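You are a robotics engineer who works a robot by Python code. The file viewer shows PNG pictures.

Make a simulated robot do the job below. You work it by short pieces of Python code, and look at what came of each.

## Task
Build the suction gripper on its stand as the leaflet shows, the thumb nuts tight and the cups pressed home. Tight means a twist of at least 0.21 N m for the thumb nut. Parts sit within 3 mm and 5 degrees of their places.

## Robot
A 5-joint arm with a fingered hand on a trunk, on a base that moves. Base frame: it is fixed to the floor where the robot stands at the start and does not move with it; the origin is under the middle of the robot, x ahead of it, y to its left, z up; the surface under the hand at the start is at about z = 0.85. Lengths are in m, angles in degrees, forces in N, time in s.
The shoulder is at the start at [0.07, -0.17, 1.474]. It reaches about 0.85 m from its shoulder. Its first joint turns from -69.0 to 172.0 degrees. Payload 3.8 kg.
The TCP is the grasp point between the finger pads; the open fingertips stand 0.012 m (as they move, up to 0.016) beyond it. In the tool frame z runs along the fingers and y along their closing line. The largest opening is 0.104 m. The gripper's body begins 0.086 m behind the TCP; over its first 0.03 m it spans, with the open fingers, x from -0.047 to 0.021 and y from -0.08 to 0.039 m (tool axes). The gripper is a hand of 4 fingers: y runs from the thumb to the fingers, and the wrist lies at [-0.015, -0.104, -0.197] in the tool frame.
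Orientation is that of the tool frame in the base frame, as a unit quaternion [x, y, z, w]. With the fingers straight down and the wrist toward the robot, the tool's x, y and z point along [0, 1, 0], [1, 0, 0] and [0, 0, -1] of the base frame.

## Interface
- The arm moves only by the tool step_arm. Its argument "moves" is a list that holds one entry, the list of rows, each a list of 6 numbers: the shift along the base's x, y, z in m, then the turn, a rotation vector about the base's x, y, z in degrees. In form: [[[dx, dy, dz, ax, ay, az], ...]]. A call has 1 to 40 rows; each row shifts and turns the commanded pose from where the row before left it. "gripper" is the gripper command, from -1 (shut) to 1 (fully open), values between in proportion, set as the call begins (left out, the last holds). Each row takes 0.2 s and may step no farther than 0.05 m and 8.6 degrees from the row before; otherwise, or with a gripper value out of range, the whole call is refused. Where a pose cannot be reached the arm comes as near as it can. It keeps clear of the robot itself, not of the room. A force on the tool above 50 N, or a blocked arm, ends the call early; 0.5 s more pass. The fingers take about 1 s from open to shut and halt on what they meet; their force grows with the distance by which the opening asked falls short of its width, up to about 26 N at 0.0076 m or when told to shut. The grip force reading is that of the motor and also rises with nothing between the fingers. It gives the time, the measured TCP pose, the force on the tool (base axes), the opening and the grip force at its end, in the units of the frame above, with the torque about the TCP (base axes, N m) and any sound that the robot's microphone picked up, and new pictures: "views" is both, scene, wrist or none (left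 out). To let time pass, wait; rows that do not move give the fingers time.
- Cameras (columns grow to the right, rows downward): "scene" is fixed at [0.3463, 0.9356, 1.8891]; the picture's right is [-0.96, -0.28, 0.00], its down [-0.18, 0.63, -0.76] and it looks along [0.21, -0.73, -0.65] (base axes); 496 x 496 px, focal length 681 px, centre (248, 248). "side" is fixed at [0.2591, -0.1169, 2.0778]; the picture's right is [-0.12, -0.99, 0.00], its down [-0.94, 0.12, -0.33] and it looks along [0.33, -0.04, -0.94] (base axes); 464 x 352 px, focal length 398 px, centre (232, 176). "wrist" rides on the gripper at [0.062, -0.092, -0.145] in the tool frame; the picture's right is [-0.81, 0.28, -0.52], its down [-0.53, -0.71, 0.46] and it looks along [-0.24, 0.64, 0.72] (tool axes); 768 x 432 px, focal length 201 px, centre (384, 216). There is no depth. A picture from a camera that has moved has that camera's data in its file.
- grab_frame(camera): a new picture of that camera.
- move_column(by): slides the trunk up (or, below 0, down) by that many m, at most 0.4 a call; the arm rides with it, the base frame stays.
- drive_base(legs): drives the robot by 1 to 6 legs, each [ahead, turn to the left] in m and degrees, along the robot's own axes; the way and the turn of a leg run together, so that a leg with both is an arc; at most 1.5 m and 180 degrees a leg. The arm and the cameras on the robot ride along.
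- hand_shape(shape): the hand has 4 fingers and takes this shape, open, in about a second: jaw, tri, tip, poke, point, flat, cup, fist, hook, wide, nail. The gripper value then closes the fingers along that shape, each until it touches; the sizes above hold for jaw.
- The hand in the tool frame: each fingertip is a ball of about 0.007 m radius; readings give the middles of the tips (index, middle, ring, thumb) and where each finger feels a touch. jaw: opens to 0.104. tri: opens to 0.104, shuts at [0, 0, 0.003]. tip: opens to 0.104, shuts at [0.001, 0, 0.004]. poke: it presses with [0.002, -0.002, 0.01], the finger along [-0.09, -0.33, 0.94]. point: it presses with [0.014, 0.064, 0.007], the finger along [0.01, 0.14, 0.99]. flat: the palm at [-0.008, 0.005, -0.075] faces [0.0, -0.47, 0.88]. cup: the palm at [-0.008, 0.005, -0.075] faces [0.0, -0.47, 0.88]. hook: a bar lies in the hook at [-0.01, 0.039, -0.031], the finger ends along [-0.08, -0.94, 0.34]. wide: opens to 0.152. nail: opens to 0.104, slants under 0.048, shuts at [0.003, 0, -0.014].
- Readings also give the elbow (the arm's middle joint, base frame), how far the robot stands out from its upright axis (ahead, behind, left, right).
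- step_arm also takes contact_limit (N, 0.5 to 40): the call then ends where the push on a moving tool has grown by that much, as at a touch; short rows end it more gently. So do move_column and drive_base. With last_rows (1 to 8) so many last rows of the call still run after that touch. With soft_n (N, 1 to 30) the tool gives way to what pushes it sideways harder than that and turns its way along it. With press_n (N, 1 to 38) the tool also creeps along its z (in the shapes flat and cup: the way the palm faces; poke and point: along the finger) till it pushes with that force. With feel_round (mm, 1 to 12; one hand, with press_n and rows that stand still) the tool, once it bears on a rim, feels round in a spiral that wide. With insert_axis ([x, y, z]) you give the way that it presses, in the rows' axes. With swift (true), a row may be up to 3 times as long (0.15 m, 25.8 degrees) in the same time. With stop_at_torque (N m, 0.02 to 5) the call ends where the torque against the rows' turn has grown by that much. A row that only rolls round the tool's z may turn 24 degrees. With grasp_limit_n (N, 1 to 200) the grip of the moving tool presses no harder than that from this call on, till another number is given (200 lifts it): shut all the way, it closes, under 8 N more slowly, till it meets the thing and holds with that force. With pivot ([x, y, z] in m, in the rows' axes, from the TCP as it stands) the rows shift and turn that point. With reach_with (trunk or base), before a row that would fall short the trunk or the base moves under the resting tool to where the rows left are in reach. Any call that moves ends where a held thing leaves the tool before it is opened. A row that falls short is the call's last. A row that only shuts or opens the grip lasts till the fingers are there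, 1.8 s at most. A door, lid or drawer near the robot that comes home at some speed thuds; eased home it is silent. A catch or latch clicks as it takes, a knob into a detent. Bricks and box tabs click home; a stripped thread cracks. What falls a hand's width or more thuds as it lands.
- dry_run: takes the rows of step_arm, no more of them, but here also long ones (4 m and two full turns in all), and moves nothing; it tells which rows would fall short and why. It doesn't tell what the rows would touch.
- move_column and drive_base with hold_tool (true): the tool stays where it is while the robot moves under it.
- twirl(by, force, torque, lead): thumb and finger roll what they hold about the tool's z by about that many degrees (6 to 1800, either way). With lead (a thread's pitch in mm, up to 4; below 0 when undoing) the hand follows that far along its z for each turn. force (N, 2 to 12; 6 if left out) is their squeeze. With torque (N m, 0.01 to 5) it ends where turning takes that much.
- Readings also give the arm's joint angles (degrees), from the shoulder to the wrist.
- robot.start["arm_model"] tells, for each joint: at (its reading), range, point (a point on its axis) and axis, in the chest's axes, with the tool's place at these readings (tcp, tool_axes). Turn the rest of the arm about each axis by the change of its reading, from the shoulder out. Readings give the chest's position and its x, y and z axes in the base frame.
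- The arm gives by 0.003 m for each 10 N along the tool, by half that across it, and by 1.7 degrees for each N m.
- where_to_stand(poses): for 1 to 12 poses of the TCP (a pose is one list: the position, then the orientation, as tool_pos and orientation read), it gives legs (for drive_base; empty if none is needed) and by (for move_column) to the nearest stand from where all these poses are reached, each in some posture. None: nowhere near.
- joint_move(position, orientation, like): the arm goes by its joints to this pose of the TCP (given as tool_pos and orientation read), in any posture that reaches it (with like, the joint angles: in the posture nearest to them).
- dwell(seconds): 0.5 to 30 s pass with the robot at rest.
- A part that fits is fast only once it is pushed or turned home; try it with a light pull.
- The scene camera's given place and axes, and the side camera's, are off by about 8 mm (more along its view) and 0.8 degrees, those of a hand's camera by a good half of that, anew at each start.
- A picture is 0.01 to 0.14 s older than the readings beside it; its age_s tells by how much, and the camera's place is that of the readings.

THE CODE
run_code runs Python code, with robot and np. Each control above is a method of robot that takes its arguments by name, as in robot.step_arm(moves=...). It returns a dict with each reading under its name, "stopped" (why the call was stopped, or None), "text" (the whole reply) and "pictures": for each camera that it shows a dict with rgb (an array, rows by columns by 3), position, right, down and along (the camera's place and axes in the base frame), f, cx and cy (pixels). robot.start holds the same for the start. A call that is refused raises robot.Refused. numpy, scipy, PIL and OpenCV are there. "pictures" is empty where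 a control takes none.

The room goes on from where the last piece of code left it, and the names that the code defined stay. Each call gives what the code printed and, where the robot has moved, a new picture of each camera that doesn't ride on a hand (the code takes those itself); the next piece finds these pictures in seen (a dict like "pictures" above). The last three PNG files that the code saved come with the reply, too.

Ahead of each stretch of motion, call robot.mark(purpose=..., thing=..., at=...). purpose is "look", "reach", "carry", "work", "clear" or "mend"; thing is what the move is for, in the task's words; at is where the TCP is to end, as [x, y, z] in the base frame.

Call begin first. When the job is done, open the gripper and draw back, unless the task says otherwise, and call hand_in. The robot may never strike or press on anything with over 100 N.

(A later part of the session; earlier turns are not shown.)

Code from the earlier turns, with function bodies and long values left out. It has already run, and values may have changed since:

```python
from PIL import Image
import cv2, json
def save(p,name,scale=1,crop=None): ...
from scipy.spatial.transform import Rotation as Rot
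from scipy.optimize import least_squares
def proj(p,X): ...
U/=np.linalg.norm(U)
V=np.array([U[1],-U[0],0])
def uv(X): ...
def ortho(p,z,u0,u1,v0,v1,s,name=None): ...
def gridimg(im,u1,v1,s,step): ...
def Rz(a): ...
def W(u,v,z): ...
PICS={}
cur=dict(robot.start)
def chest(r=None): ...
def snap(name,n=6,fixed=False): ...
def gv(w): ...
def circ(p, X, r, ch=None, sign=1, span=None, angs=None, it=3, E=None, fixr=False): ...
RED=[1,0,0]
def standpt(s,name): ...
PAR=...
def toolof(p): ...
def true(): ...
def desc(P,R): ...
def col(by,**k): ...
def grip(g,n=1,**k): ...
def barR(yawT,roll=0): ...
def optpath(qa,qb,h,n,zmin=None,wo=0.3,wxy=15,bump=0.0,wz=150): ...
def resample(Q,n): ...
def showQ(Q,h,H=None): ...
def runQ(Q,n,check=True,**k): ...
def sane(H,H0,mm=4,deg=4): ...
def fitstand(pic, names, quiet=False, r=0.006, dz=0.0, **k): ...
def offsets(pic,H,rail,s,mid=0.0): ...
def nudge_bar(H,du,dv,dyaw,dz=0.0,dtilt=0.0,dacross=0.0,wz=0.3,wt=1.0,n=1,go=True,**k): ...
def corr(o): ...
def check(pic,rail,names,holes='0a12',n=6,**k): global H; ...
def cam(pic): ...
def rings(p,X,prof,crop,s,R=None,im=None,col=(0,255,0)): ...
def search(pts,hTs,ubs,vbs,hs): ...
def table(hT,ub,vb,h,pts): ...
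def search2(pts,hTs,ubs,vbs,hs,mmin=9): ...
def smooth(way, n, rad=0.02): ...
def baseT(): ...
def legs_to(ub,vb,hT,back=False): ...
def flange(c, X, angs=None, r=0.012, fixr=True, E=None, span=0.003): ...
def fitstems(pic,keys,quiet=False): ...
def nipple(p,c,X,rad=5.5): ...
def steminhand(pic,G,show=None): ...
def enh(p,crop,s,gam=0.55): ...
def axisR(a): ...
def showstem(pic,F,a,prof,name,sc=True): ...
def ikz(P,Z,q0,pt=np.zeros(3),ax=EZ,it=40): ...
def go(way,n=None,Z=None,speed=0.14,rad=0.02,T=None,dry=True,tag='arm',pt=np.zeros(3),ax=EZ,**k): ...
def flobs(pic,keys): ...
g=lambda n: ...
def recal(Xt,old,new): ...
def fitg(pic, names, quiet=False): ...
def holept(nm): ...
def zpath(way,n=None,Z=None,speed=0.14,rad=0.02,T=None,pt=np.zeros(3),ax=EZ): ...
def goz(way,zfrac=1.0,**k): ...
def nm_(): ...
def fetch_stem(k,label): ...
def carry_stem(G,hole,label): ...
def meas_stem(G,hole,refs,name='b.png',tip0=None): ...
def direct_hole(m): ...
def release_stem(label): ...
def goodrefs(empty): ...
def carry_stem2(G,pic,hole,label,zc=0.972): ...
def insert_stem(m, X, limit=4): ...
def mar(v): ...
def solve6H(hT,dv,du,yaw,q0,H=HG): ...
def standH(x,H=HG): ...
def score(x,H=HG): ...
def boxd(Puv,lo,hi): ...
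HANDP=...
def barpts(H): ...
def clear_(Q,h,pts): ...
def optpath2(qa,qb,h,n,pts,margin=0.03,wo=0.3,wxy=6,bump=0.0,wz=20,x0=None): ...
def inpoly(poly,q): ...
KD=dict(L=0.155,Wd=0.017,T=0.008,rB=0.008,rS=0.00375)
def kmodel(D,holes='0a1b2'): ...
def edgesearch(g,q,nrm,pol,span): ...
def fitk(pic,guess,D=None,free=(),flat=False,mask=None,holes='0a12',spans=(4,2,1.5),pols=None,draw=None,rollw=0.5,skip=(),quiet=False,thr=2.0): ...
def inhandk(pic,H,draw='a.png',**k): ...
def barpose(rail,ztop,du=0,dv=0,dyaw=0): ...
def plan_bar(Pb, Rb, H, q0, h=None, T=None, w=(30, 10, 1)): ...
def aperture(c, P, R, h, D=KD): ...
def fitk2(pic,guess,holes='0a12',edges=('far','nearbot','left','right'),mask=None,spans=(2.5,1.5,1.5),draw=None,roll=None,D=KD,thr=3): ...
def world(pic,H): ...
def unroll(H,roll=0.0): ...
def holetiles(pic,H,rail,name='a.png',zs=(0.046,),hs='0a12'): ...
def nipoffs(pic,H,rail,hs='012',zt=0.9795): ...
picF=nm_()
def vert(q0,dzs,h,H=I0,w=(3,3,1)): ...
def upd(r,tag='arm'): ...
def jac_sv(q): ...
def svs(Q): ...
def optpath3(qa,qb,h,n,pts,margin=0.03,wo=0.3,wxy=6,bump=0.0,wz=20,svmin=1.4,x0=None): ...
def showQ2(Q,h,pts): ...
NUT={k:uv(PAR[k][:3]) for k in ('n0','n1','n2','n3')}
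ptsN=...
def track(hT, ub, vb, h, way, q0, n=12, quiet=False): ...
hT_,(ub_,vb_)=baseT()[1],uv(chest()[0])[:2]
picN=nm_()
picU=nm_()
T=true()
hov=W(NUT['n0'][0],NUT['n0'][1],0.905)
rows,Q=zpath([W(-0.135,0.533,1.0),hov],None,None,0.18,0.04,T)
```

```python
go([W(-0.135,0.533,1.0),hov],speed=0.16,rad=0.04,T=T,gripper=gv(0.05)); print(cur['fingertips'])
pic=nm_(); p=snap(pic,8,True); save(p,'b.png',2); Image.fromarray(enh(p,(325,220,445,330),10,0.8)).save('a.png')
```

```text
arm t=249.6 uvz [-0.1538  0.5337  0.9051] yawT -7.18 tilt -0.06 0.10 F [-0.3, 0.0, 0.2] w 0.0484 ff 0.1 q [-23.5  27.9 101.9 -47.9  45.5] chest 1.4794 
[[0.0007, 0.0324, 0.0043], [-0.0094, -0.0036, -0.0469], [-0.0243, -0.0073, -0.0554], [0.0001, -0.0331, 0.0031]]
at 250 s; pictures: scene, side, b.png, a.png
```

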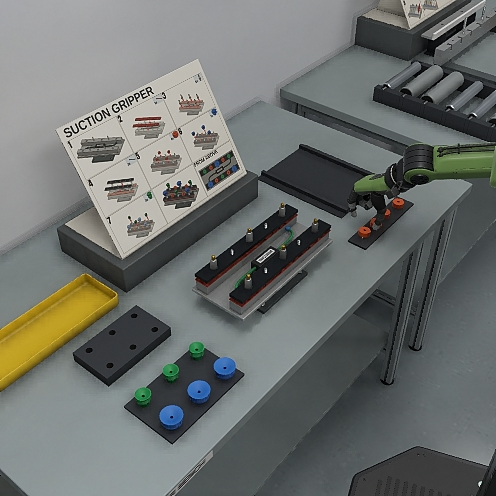

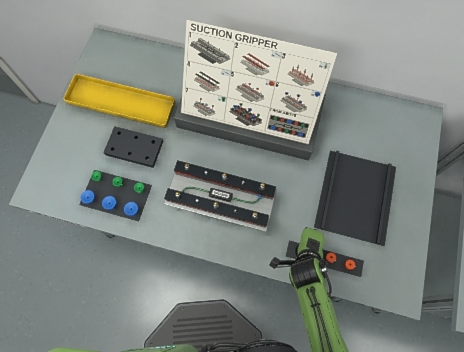

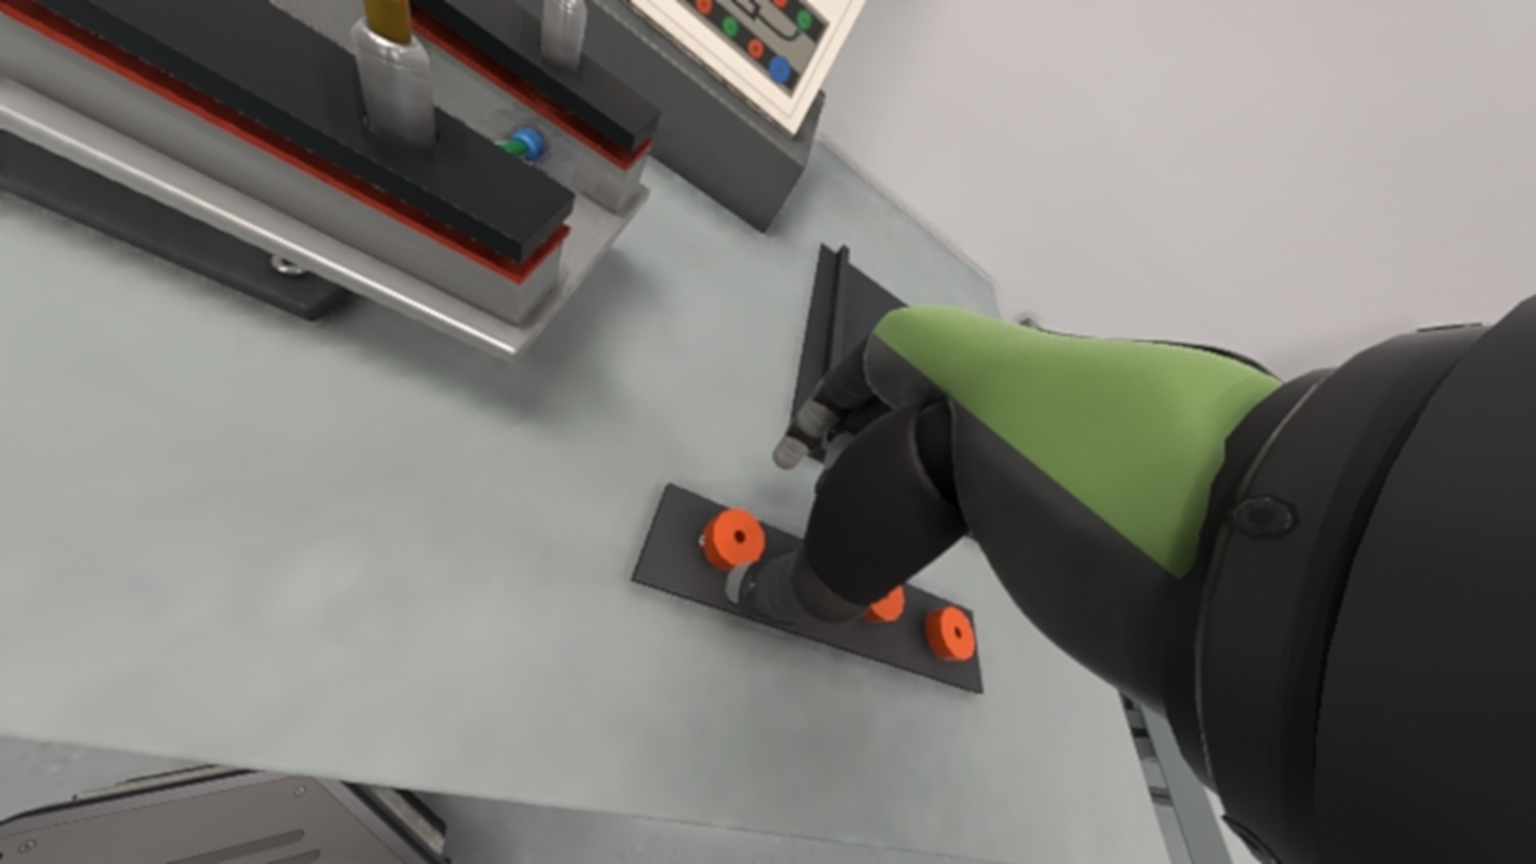

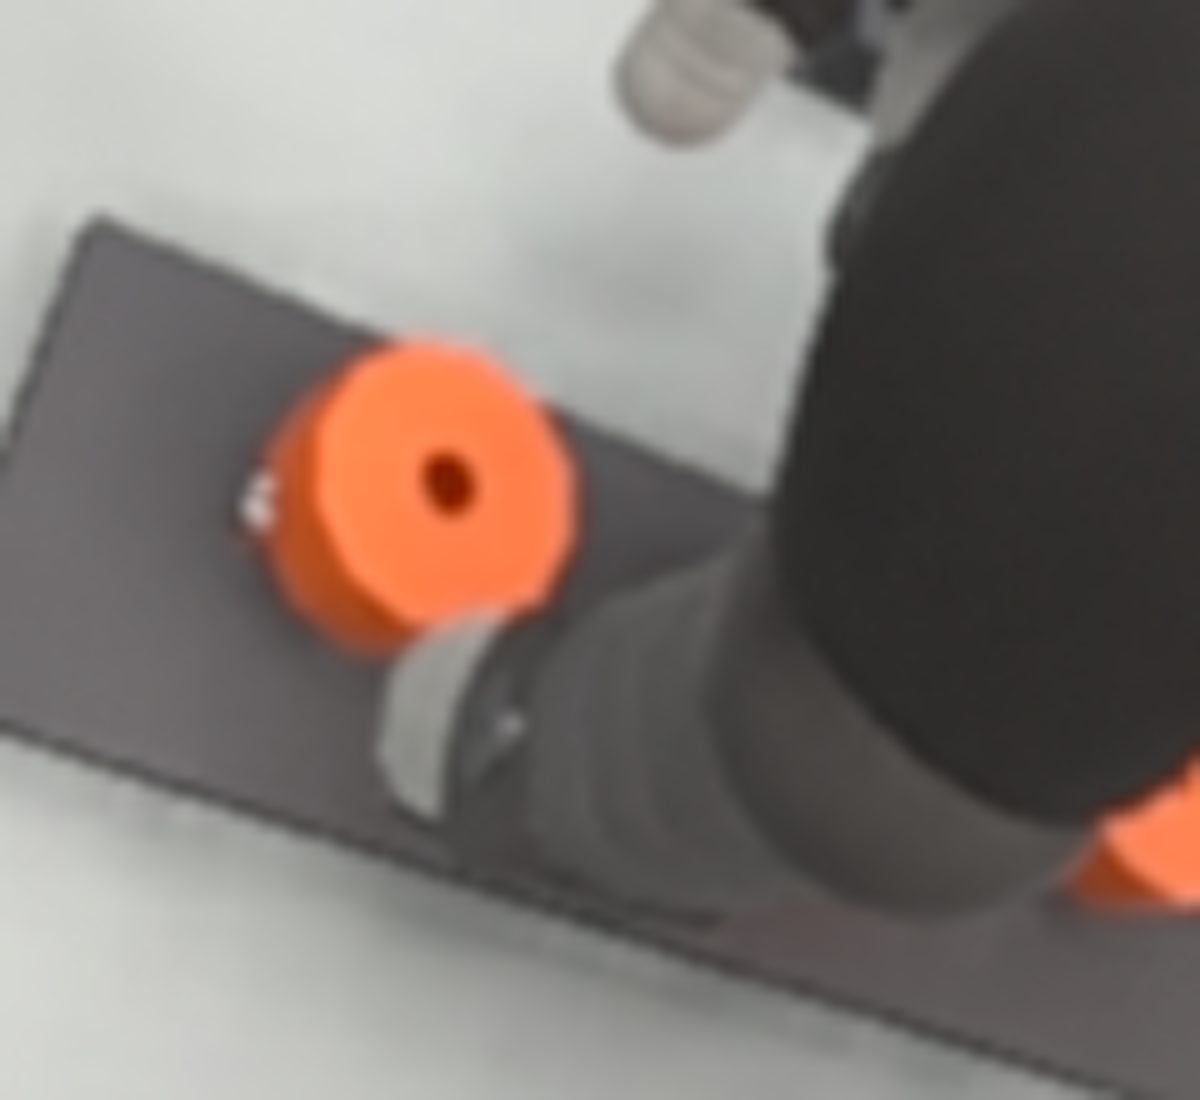

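```python
c=cam(pic)
def nuthole(c,X,E=None,r=0.003): return circ(c,X,r,ch=RED,span=0.0025,E=E)
obs=[]
for k in ('n0','n3'):
    X=np.array(PAR[k][:3]); X2,rr,e=nuthole(c,X); print(k,uv(X2),(uv(X2-X)*1000).round(2),'r %.2f e %.2f'%(rr*1000,e)); obs.append(X2)
X=obs[0]; d=c['position']-X; a0=np.degrees(np.arctan2(d@U,d@V))
Xr,rr,e=circ(c,X,0.015,ch=RED,sign=-1,span=0.003,angs=a0+np.arange(50,310,4)); print('rim',(uv(Xr-X)*1000).round(2),rr,e)
im=rings(c,X,[(0.003,0),(0.015,0),(0.015,-0.012),(0.015,-0.018)],(340,245,395,295),22,im=enh(p,(340,245,395,295),22,0.8)); Image.fromarray(im).save('a.png')
# heights of the nut tops from two far-apart views
for k in ('n0','n1','n2','n3'):
    X=np.array(PAR[k][:3]); rays=[]
    for nm in (pic,picU,'p84'):
        cc=cam(nm); q=proj(cc,X)[0]
        if not(5<q[0]<763 and 5<q[1]<427) or (nm==pic and k in('n1','n2')): continue
        X2,rr,e=nuthole(cc,X); print('  ',k,nm,(uv(X2-X)*1000).round(2),'r %.2f e %.2f'%(rr*1000,e))
```

```text
n0 [-0.1526  0.5306  0.8734] [-0.36 -0.77  0.  ] r 2.85 e 0.06
n3 [-0.3033  0.5257  0.8738] [-0.82 -1.4   0.  ] r 2.65 e 0.05
rim [ 0.17 -0.02  0.  ] 0.013817890670406415 0.16394757700884283
   n0 p90 [-0.36 -0.77  0.  ] r 2.85 e 0.06
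   n0 p89 [-0.29 -0.51  0.  ] r 2.57 e 0.06
   n0 p84 [-0.14 -2.08  0.  ] r 2.71 e 0.05
   n1 p89 [-0.37 -0.31  0.  ] r 2.61 e 0.03
   n1 p84 [-0.42 -1.9   0.  ] r 2.73 e 0.03
   n2 p89 [-0.02 -0.82  0.  ] r 2.85 e 0.07
   n2 p84 [-0.12 -2.4   0.  ] r 2.79 e 0.06
   n3 p90 [-0.82 -1.4   0.  ] r 2.65 e 0.05
   n3 p84 [ 0.25 -2.61  0.  ] r 3.02 e 0.06
at 250 s; pictures: a.png
```

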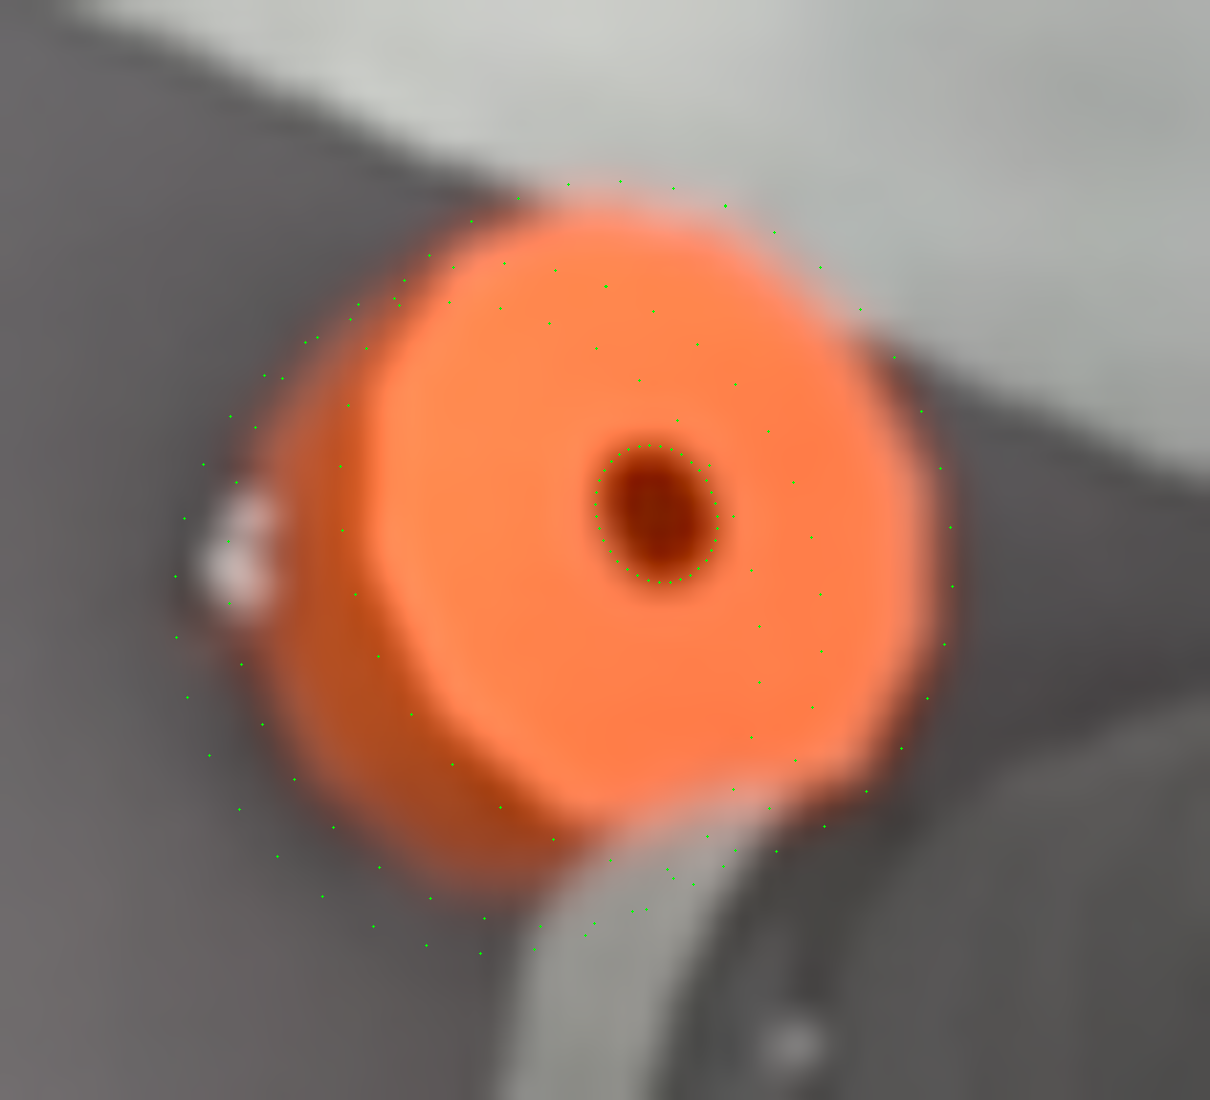

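```python
ims=[]
for nm in (pic,picU,'p84'):
    cc=dict(cam(nm)); cc['f32']=PICS[nm]['f32']; cc['rgb']=PICS[nm]['rgb']
    im=ortho(cc,0.855,-0.22,-0.10,0.48,0.57,0.0002); im=(255*(im/255.)**0.6).astype(np.uint8); ims.append(gridimg(im,-0.10,0.57,0.0002,0.02))
for k in ('sc',):
    cc=dict(cam(k)); cc['f32']=PICS[picU][k]['f32']; cc['rgb']=PICS[picU][k]['rgb']
    im=ortho(cc,0.855,-0.22,-0.10,0.48,0.57,0.0002); im=(255*(im/255.)**0.6).astype(np.uint8); ims.append(gridimg(im,-0.10,0.57,0.0002,0.02))
Image.fromarray(np.vstack([np.hstack(ims[:2]),np.hstack(ims[2:])])).save('a.png')
Image.fromarray(enh(PICS['p74'],(440,70,520,140),14,1.2)).save('b.png')
```

```text
at 250 s; pictures: a.png, b.png
```

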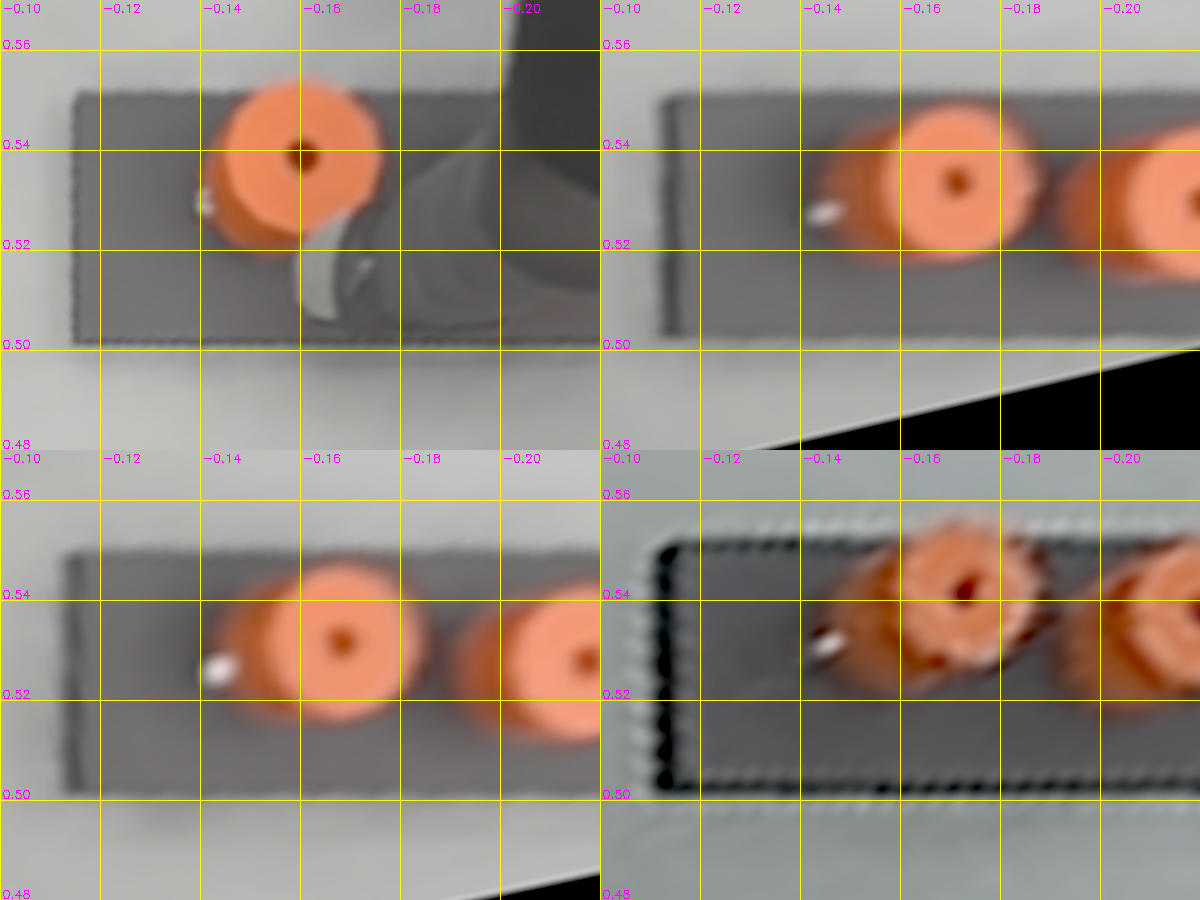

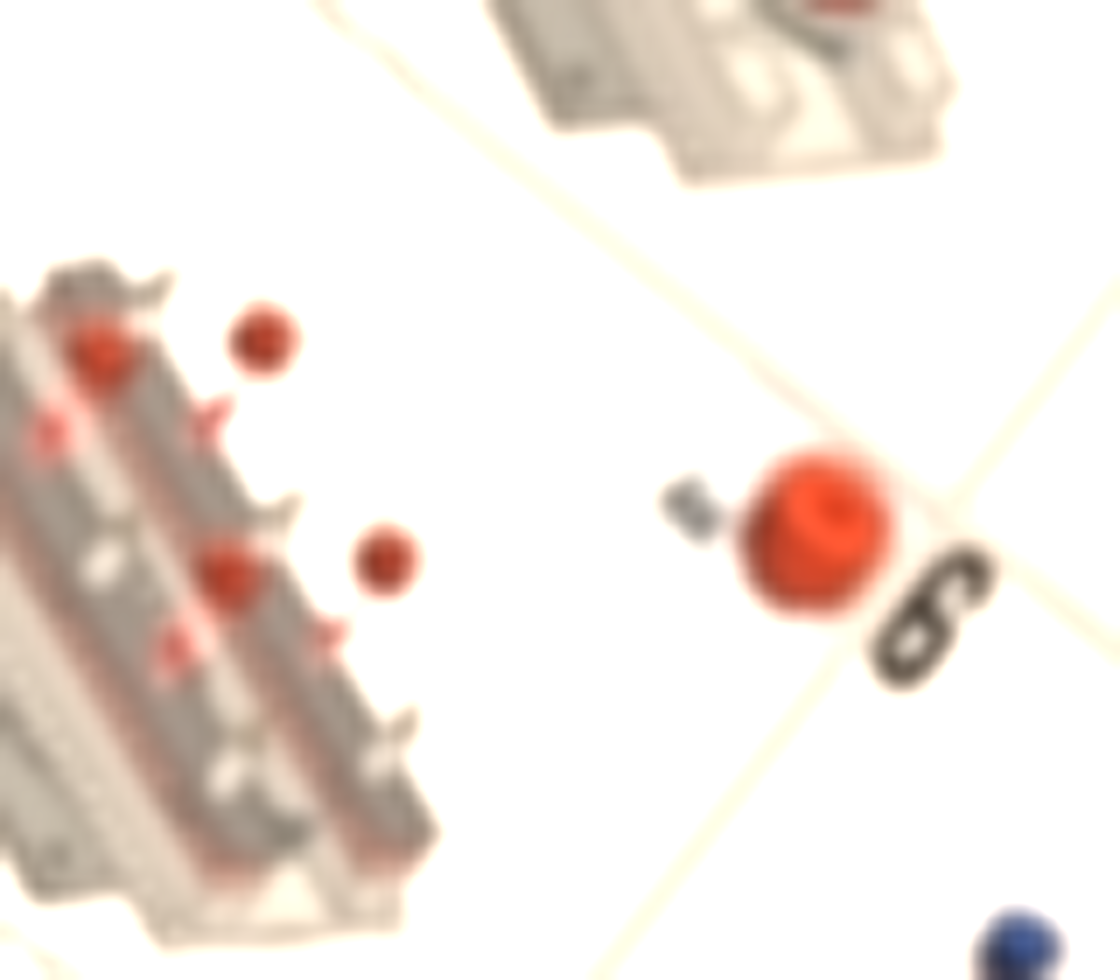

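```python
GN=np.array([0.0003,-0.0003,-0.0023]); NH=0.018
X=obs[0]
goz([X+[0,0,0.018],X],zfrac=0.5,n=4,T=toolof(p),pt=GN,rad=0.008)
def nut_in_hand(pic,G,draw=None):
    p=PICS[pic]; c=cam(pic); Pt,Rt=toolof(p); X=Pt+Rt@G
    X2,rr,e=nuthole(c,X,E=Rt[:,:2].T); X2,rr,e=nuthole(c,X2,E=Rt[:,:2].T); G2=Rt.T@(X2-Pt); print('  nut hole in tool',(G2*1000).round(2),'r %.2f e %.2f'%(rr*1000,e))
    if draw:
        cr=(352,228,412,290); Image.fromarray(rings(c,X2,[(0.003,0),(0.014,0),(0.014,0.0135)],cr,16,im=enh(p,cr,16,0.8),R=Rt)).save(draw)
    return G2
pic=nm_(); p=snap(pic,4); G=nut_in_hand(pic,GN,'b.png')
if np.abs(G-GN).max()<0.0025:
    grip(gv(0.020),2)
    pic=nm_(); p=snap(pic,6); G=nut_in_hand(pic,G,'a.png')
```

```text
arm t=250.7 uvz [-0.155   0.533   0.8699] yawT -5.18 tilt -0.16 0.04 F [-0.6, -0.1, -0.2] w 0.0484 ff 0.0 q [-21.6  25.3  93.7 -40.5  41.2] chest 1.4794 
  nut hole in tool [ 0.63 -0.81 -2.3 ] r 2.96 e 0.04
grip t=252.2 uvz [-0.155   0.5326  0.8702] yawT -5.18 tilt -0.16 0.04 F [-0.3, 0.2, -1.0] w 0.0244 ff 5.3 q [-21.7  25.4  93.8 -40.6  41.3] chest 1.4794 
   >> mean force: [-0.08, 0.05, -0.18]
   tips [[0.0013, 0.0185, 0.0037], [-0.009, -0.0037, -0.0561], [-0.0256, -0.0054, -0.0627], [0.0006, -0.0188, 0.002]] {'touch': [[0.002, 0.0128, 0.003], None, None, [-0.0006, -0.0142, 0.003]]}
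  nut hole in tool [ 2.08  1.2  -2.3 ] r 2.91 e 0.07
at 252 s; pictures: scene, side, b.png, a.png
```

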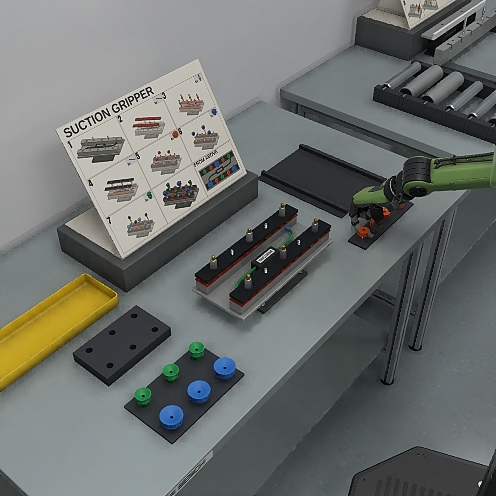

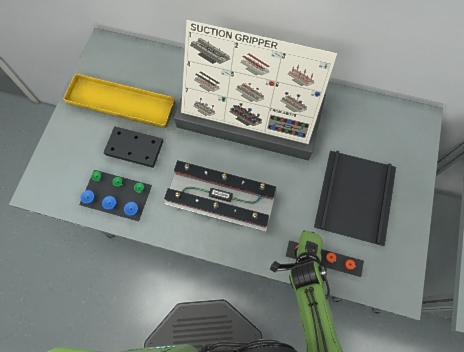

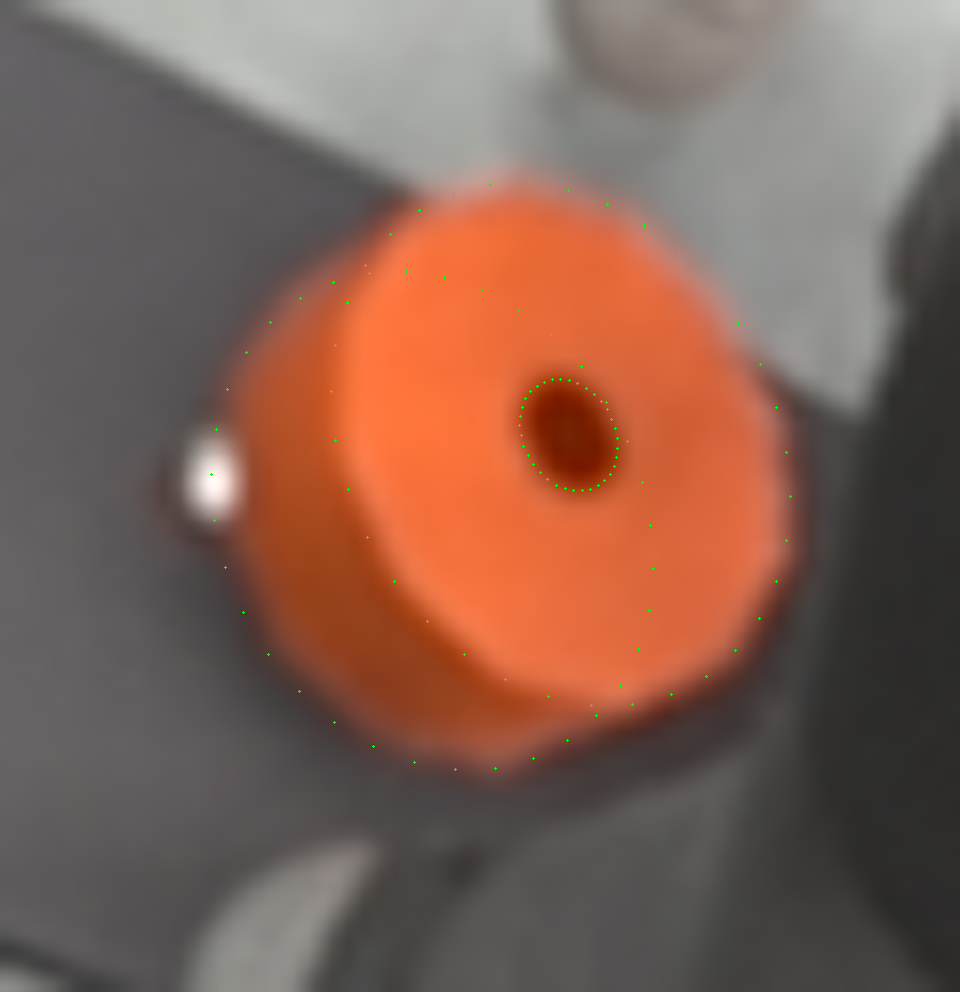

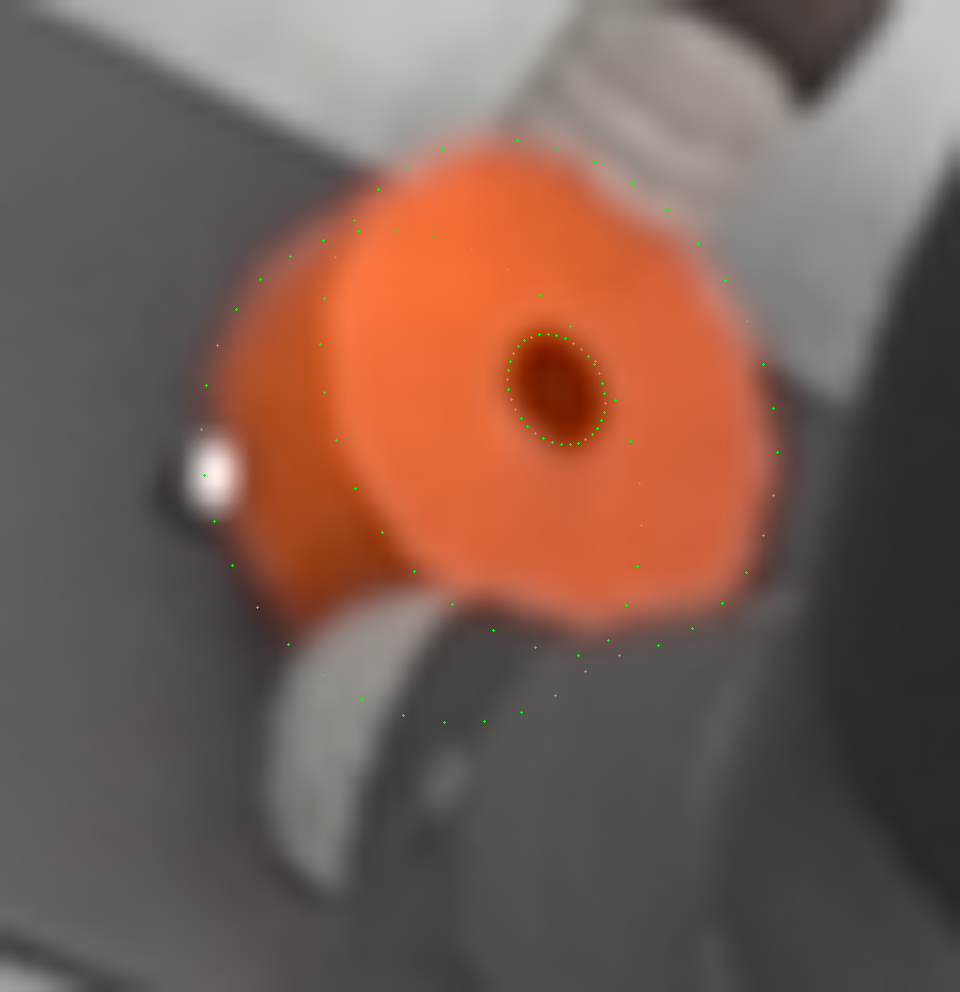

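```python
ND=dict(R=0.0142,Hb=0.0135,rh=0.003)
def nutmodel(D,ph,o):
    # o: camera position in the nut's frame (z down, origin at the top of the hole)
    M=[];N=[];Tg=[];Gp=[]
    for i in range(12):
        a=np.radians(ph+30*i); n=np.array([np.cos(a),np.sin(a),0]); t=np.array([-np.sin(a),np.cos(a),0]); ap=D['R']*np.cos(np.pi/12); facing=(o-n*ap)@n/np.linalg.norm(o)
        for s_ in (-0.0024,-0.0008,0.0008,0.0024):
            M.append(n*ap+t*s_);N.append(n);Tg.append(t);Gp.append('ridge' if facing>0.2 else 'top' if facing<-0.02 else 'x')
            if facing>0.2: M.append(n*ap+t*s_+[0,0,D['Hb']]);N.append(n);Tg.append(t);Gp.append('bot')
    for a in np.radians(np.arange(0,360,20)):
        n=np.array([np.cos(a),np.sin(a),0]); M.append(n*D['rh']);N.append(n);Tg.append([-n[1],n[0],0]);Gp.append('hole')
    return np.array(M),np.array(N),np.array(Tg),np.array(Gp)
def fitnut(pic,H,ph,D=None,free=(),yc=None,zc=None,tiltw=0.05,mask=(),draw=None,spans=(2.5,1.5,1.2),flat=False,quiet=False):
    D=dict(ND if D is None else D); p=PICS[pic]; c=cam(pic); Pt,Rt=toolof(p); im=p['f32']; gR=im[...,0]; gC=im[...,0]-0.5*(im[...,1]+im[...,2])
    x=np.r_[H[0]*1000,np.degrees(Rot.from_matrix(H[1]).as_rotvec())[:2],ph,np.zeros(len(free))]; ph0=ph
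    def mk(x):
        D2=dict(D)
        for k,v in zip(free,x[6:]): D2[k]=D[k]+v/1000
        return Pt+Rt@x[:3]/1000,Rt@Rot.from_rotvec(np.radians([x[3],x[4],0])).as_matrix(),D2
    for sp in spans:
        P,R,D2=mk(x); o=R.T@(c['position']-P); M,N,Tg,Gp=nutmodel(D2,x[5],o); ph0=x[5]
        X=P+M@R.T; q=proj(c,X); t=proj(c,X+1e-4*Tg@R.T)-q; t/=np.linalg.norm(t,axis=1)[:,None]
        nrm=np.c_[t[:,1],-t[:,0]]; nrm*=np.sign(((proj(c,X+1e-4*N@R.T)-q)*nrm).sum(1))[:,None]
        pol=np.where(Gp=='hole',1.,-1.); o1,m1,k1=edgesearch(gR,q,nrm,pol,sp); o2,m2,k2=edgesearch(gC,q,nrm,pol,sp)
        useR=np.isin(Gp,('hole','ridge')); off=np.where(useR,o1,o2); ok=np.where(useR,k1&(m1>6),k2&(m2>8))&(Gp!='x')
        for mk_ in mask: ok&=~inpoly(mk_,q)
        ob=q+nrm*off[:,None]; wt=np.where(Gp=='hole',1.5,1.0)[ok]
        def f(x):
            P,R,D2=mk(x); M2=M.copy()
            if free:
                h_=Gp=='hole'; M2[~h_,:2]*=D2['R']/Dc['R']; M2[h_,:2]*=D2['rh']/Dc['rh']; M2[:,2]*=D2['Hb']/Dc['Hb']
            M2=M2@Rot.from_rotvec([0,0,np.radians(x[5]-ph0)]).as_matrix().T
            r=[((proj(c,P+M2[ok]@R.T)-ob[ok])*nrm[ok]).sum(1)*wt,x[3:5]*tiltw]
            if flat: r.append([R[2,0]*1000,R[2,1]*1000])
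            if yc is not None: r.append([((x[:3]/1000+Rt.T@R@[0,0,0.007])[1]-yc)*1000*1.5])
            if zc is not None: r.append([(x[2]-zc*1000)*2])
            return np.concatenate(r)
        Dc=D2; s=least_squares(f,x,loss='soft_l1',f_scale=0.2); x=s.x
    P,R,D2=mk(x); res=s.fun[:ok.sum()]; H=(x[:3]/1000,Rt.T@R)
    if not quiet: print('  nut',x[:3].round(2),'tilt',x[3:5].round(1),'ph %.0f'%x[5],{k:(int((Gp[ok]==k).sum()),round(float(np.median(res[Gp[ok]==k])),2),round(float(np.median(np.abs(res[Gp[ok]==k]))),2)) for k in dict.fromkeys(Gp[ok].tolist())},{k:round(float(D2[k])*1000,2) for k in free},'cost %.2f'%s.cost)
    if draw:
        M=nutmodel(D2,x[5],o)[0]; q=proj(c,P+M@R.T); x0,y0=(q.min(0)-6).astype(int); cr=(x0,y0,x0+50,y0+50); I=enh(p,cr,18,0.8)
        for a,o_ in zip((q-[x0,y0])*18,ok if len(ok)==len(q) else np.ones(len(q),bool)): cv2.circle(I,(int(a[0]),int(a[1])),2,(0,255,0) if o_ else (0,0,255),-1)
        Image.fromarray(I).save(draw)
    return H,x[5],D2,s.cost
names=[n for n in PICS if n!='tmp']; ppre=names[-2]
DOT=[np.array([(360,252),(368,252),(368,264),(360,264)])]
best=min((fitnut(ppre,(np.array([0.0012,-0.0015,-0.0033]),np.eye(3)),ph,free=('R','Hb','rh'),zc=-0.0038,flat=True,mask=DOT) for ph in (0,10,20)),key=lambda b:b[3])
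b=fitnut(ppre,best[0],best[1],free=('R','Hb','rh'),zc=-0.0038,flat=True,mask=DOT,draw='b.png'); ND.update(b[2])
FM=[np.array([(369,268),(375,263),(395,266),(401,262),(410,300),(365,300)]),np.array([(385,234),(386,241),(396,247),(402,240),(395,225)])]
best=min((fitnut(pic,(np.array([0.003,-0.0003,-0.0044]),np.eye(3)),ph,yc=-0.0003,mask=DOT+FM) for ph in (0,10,20)),key=lambda b:b[3])
Hn,ph,_,_=fitnut(pic,best[0],best[1],yc=-0.0003,mask=DOT+FM,draw='a.png')
```

```text
nut [ 1.3  -1.79 -3.8 ] tilt [0.1 0. ] ph 4 {'ridge': (16, -0.0, 0.21), 'bot': (10, -0.12, 0.21), 'top': (28, 0.04, 0.26), 'hole': (18, 0.01, 0.07)} {'R': 13.93, 'Hb': 12.08, 'rh': 2.93} cost 1.27
  nut [ 1.28 -1.81 -3.8 ] tilt [0.1 0. ] ph 14 {'top': (24, 0.01, 0.19), 'ridge': (16, 0.02, 0.1), 'bot': (10, -0.01, 0.1), 'hole': (18, 0.01, 0.08)} {'R': 13.87, 'Hb': 12.04, 'rh': 2.93} cost 0.80
  nut [ 1.28 -1.81 -3.8 ] tilt [0.1 0. ] ph 14 {'top': (24, 0.03, 0.16), 'ridge': (16, 0.02, 0.09), 'bot': (10, 0.0, 0.07), 'hole': (18, 0.01, 0.08)} {'R': 13.88, 'Hb': 11.99, 'rh': 2.93} cost 0.75
  nut [ 1.28 -1.81 -3.8 ] tilt [0.1 0. ] ph 14 {'top': (24, 0.01, 0.19), 'ridge': (16, 0.03, 0.1), 'bot': (10, 0.05, 0.09), 'hole': (18, 0.01, 0.08)} {'R': 13.88, 'Hb': 12.0, 'rh': 2.93} cost 0.78
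  nut [ 3.   -0.14 -4.33] tilt [1.5 0.9] ph 2 {'ridge': (12, -0.08, 0.08), 'bot': (6, 0.03, 0.11), 'top': (17, 0.07, 0.1), 'hole': (18, 0.02, 0.1)} {} cost 0.46
  nut [ 2.99 -0.13 -4.31] tilt [1.6 0.9] ph 4 {'ridge': (12, -0.09, 0.09), 'bot': (6, 0.0, 0.11), 'top': (16, 0.06, 0.09), 'hole': (18, 0.02, 0.1)} {} cost 0.45
  nut [ 3.02 -0.2  -4.43] tilt [0.8 1.2] ph 24 {'top': (13, -0.02, 0.13), 'ridge': (11, -0.08, 0.15), 'bot': (4, 0.09, 0.14), 'hole': (18, 0.07, 0.1)} {} cost 0.55
  nut [ 3.01 -0.14 -4.35] tilt [1.5 1. ] ph 3 {'ridge': (12, -0.08, 0.08), 'bot': (6, 0.04, 0.1), 'top': (17, 0.06, 0.1), 'hole': (18, 0.03, 0.1)} {} cost 0.46
at 252 s; pictures: b.png, a.png
```

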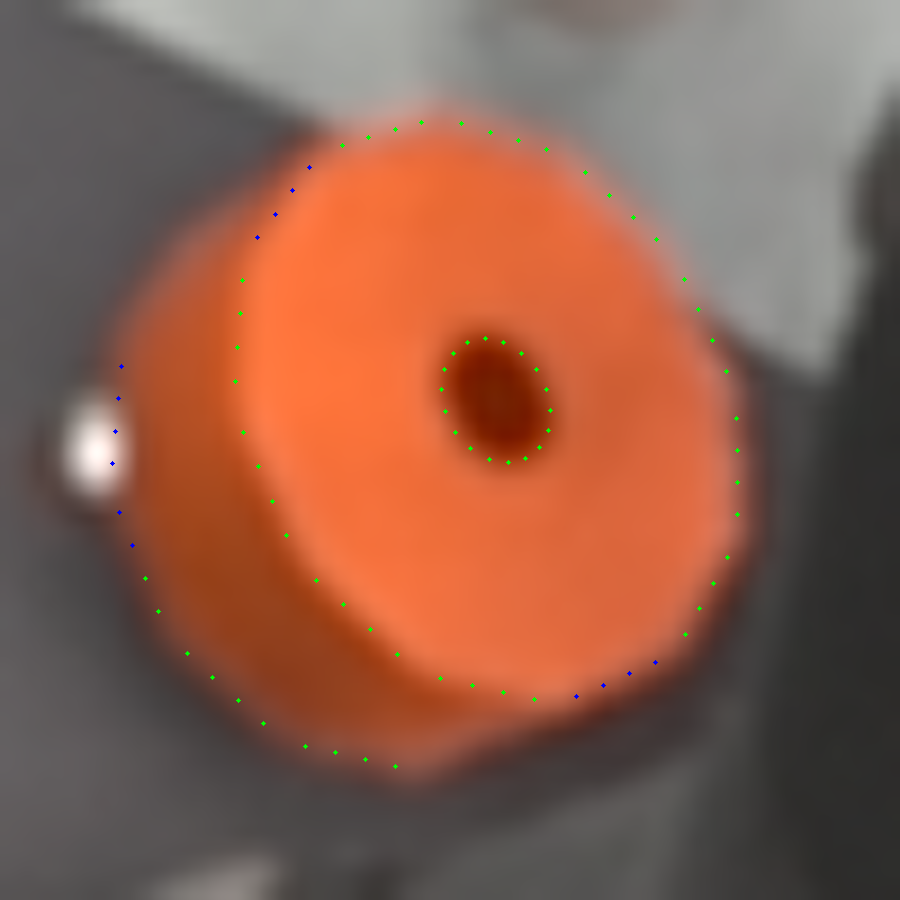

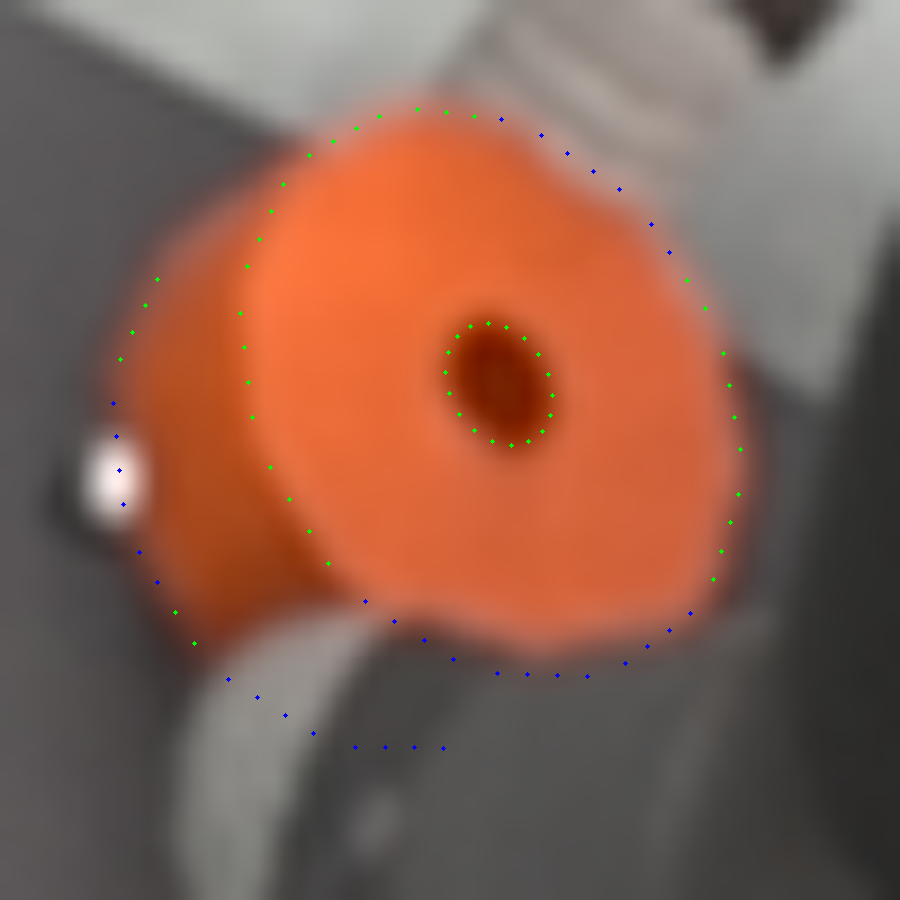

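```python
HANDM=np.array([(366,266),(376,258),(398,258),(398,240),(380,236),(384,212),(405,180),(440,150),(480,150),(768,140),(768,432),(590,432),(578,355),(515,315),(484,272),(452,295),(425,318),(385,318),(362,300)])
BARS={'F':np.array([0.1204,0.6616,0.948,0.15]),'N':np.array([0.1204,0.5717,0.948,0.15])}   # u,v,z of top face, yaw
FEAT={n:uv(standpt(PAR['stand'],n))*[1,1,0]+[0,0,0.9583 if n[1] in 'ab' else 0.9805] for n in [r+h for r in 'FN' for h in '0a1b2']}
ONSTUD={}; ONSTEM={}
def hull(c,X,r,z0,z1,pad=2.0):
    a=np.linspace(0,6.283,16); P=np.array([[*(X[:2]+r*np.array([np.cos(t),np.sin(t)])),z] for t in a for z in (z0,z1)])
    if ((P-c['position'])@c['along']).min()<0.02: return None
    q=proj(c,P).astype(np.float32); h=cv2.convexHull(q)[:,0]; m=h.mean(0); return h+(h-m)/np.linalg.norm(h-m,axis=1)[:,None]*pad
def occl(c,off):
    out=[]
    for n,X in FEAT.items():
        Xw=W(*X)+off
        out.append(hull(c,Xw,0.007,0.948,0.981) if n[1] in '012' else hull(c,Xw,0.015,0.948,ONSTUD[n]) if n in ONSTUD else hull(c,Xw,0.003,0.948,0.9585))
        if n in ONSTEM: out.append(hull(c,Xw,ONSTEM[n],0.968,1.0))
    return [o for o in out if o is not None]
def baredges(b):
    M,N,Gp=kmodel(KD,''); k=Gp!='neartop'; M,N,Gp=M[k],N[k],Gp[k]; R=barR(b[3]); return W(*b[:3])+M@R.T,N@R.T,Gp
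def barobs(pic,off,rails='FN',sp=2.0,mask=(),bars=None):
    p=PICS[pic]; c=cam(pic); g=p['f32'].mean(-1); gR=p['f32'][...,0]; out={}; oc=occl(c,off)+[HANDM]+list(mask)
    for r in rails:
        X,N,Gp=baredges((bars or BARS)[r]); X=X+off; q=proj(c,X); t=proj(c,X+1e-4*np.cross(N,[0,0,1.]))-q; t/=np.linalg.norm(t,axis=1)[:,None]
        nrm=np.c_[t[:,1],-t[:,0]]; nrm*=np.sign(((proj(c,X+1e-4*N)-q)*nrm).sum(1))[:,None]
        o1,m1,k1=edgesearch(g,q,nrm,np.ones(len(q)),sp); o2,m2,k2=edgesearch(gR,q,nrm,np.ones(len(q)),sp); nb=Gp=='nearbot'
        o=np.where(nb,o2,o1); ok=np.where(nb,k2&(m2>8),k1&(m1>10))&(q[:,0]>3)&(q[:,0]<765)&(q[:,1]>3)&(q[:,1]<429)&((X-c['position'])@c['along']>0.04)
        away=((X-c['position'])*N).sum(1)>0; ok&=np.where(nb,~away,away)
        for m_ in oc: ok&=~inpoly(m_,q)
        out[r]=(ok,q+nrm*o[:,None],nrm,Gp)
    return out
def blob(pic,n,off,mask=()):
    # centre of a stud's bright top face or a nipple's top, or None where hidden
    p=PICS[pic]; c=cam(pic); X=W(*FEAT[n])+off; q=proj(c,X)[0]
    if not(8<q[0]<760 and 8<q[1]<424) or (X-c['position'])@c['along']<0.04: return None
    for m_ in [HANDM]+list(mask):
        if cv2.pointPolygonTest(np.array(m_,np.float32),(float(q[0]),float(q[1])),True)>-4: return None
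    d=c['position']-X; a0=np.degrees(np.arctan2(d@U,d@V))
    X2,rr,e=circ(c,X,0.0029,ch=[1,1,1],sign=-1,span=0.002,angs=a0+np.arange(85,276,7),fixr=True)
    return X2,e
for nm in (picU,picN,picF,'p84'):
    print(nm,{n:((uv(b[0])-FEAT[n])[:2]*1000).round(2).tolist()+[round(b[1],2)] for n in ('Fa','Fb','Na','Nb') if (b:=blob(nm,n,np.zeros(3))) is not None})
ob=barobs(picU,np.zeros(3),sp=3); c=cam(picU); cr=(200,150,480,370); I=enh(PICS[picU],cr,6,0.6)
for r in ob:
    for q in ob[r][1][ob[r][0]]: cv2.circle(I,tuple(((q-cr[:2])*6).astype(int)),2,(0,255,0),-1)
    for q in proj(c,baredges(BARS[r])[0]): cv2.circle(I,tuple(((q-cr[:2])*6).astype(int)),1,(255,0,0),-1)
Image.fromarray(I).save('a.png')
```

```text
p89 {'Fa': [-0.3, -0.29, np.float64(0.06)], 'Na': [-0.45, -0.21, np.float64(0.1)]}
p88 {'Fa': [-0.24, 0.94, np.float64(0.08)], 'Na': [-0.19, 0.52, np.float64(0.06)]}
p77 {'Fa': [0.07, -0.61, np.float64(0.12)], 'Na': [-0.89, 0.25, np.float64(0.3)]}
p84 {'Fa': [0.53, -1.57, np.float64(0.17)], 'Na': [-0.52, -1.87, np.float64(0.07)]}
at 252 s; pictures: a.png
```

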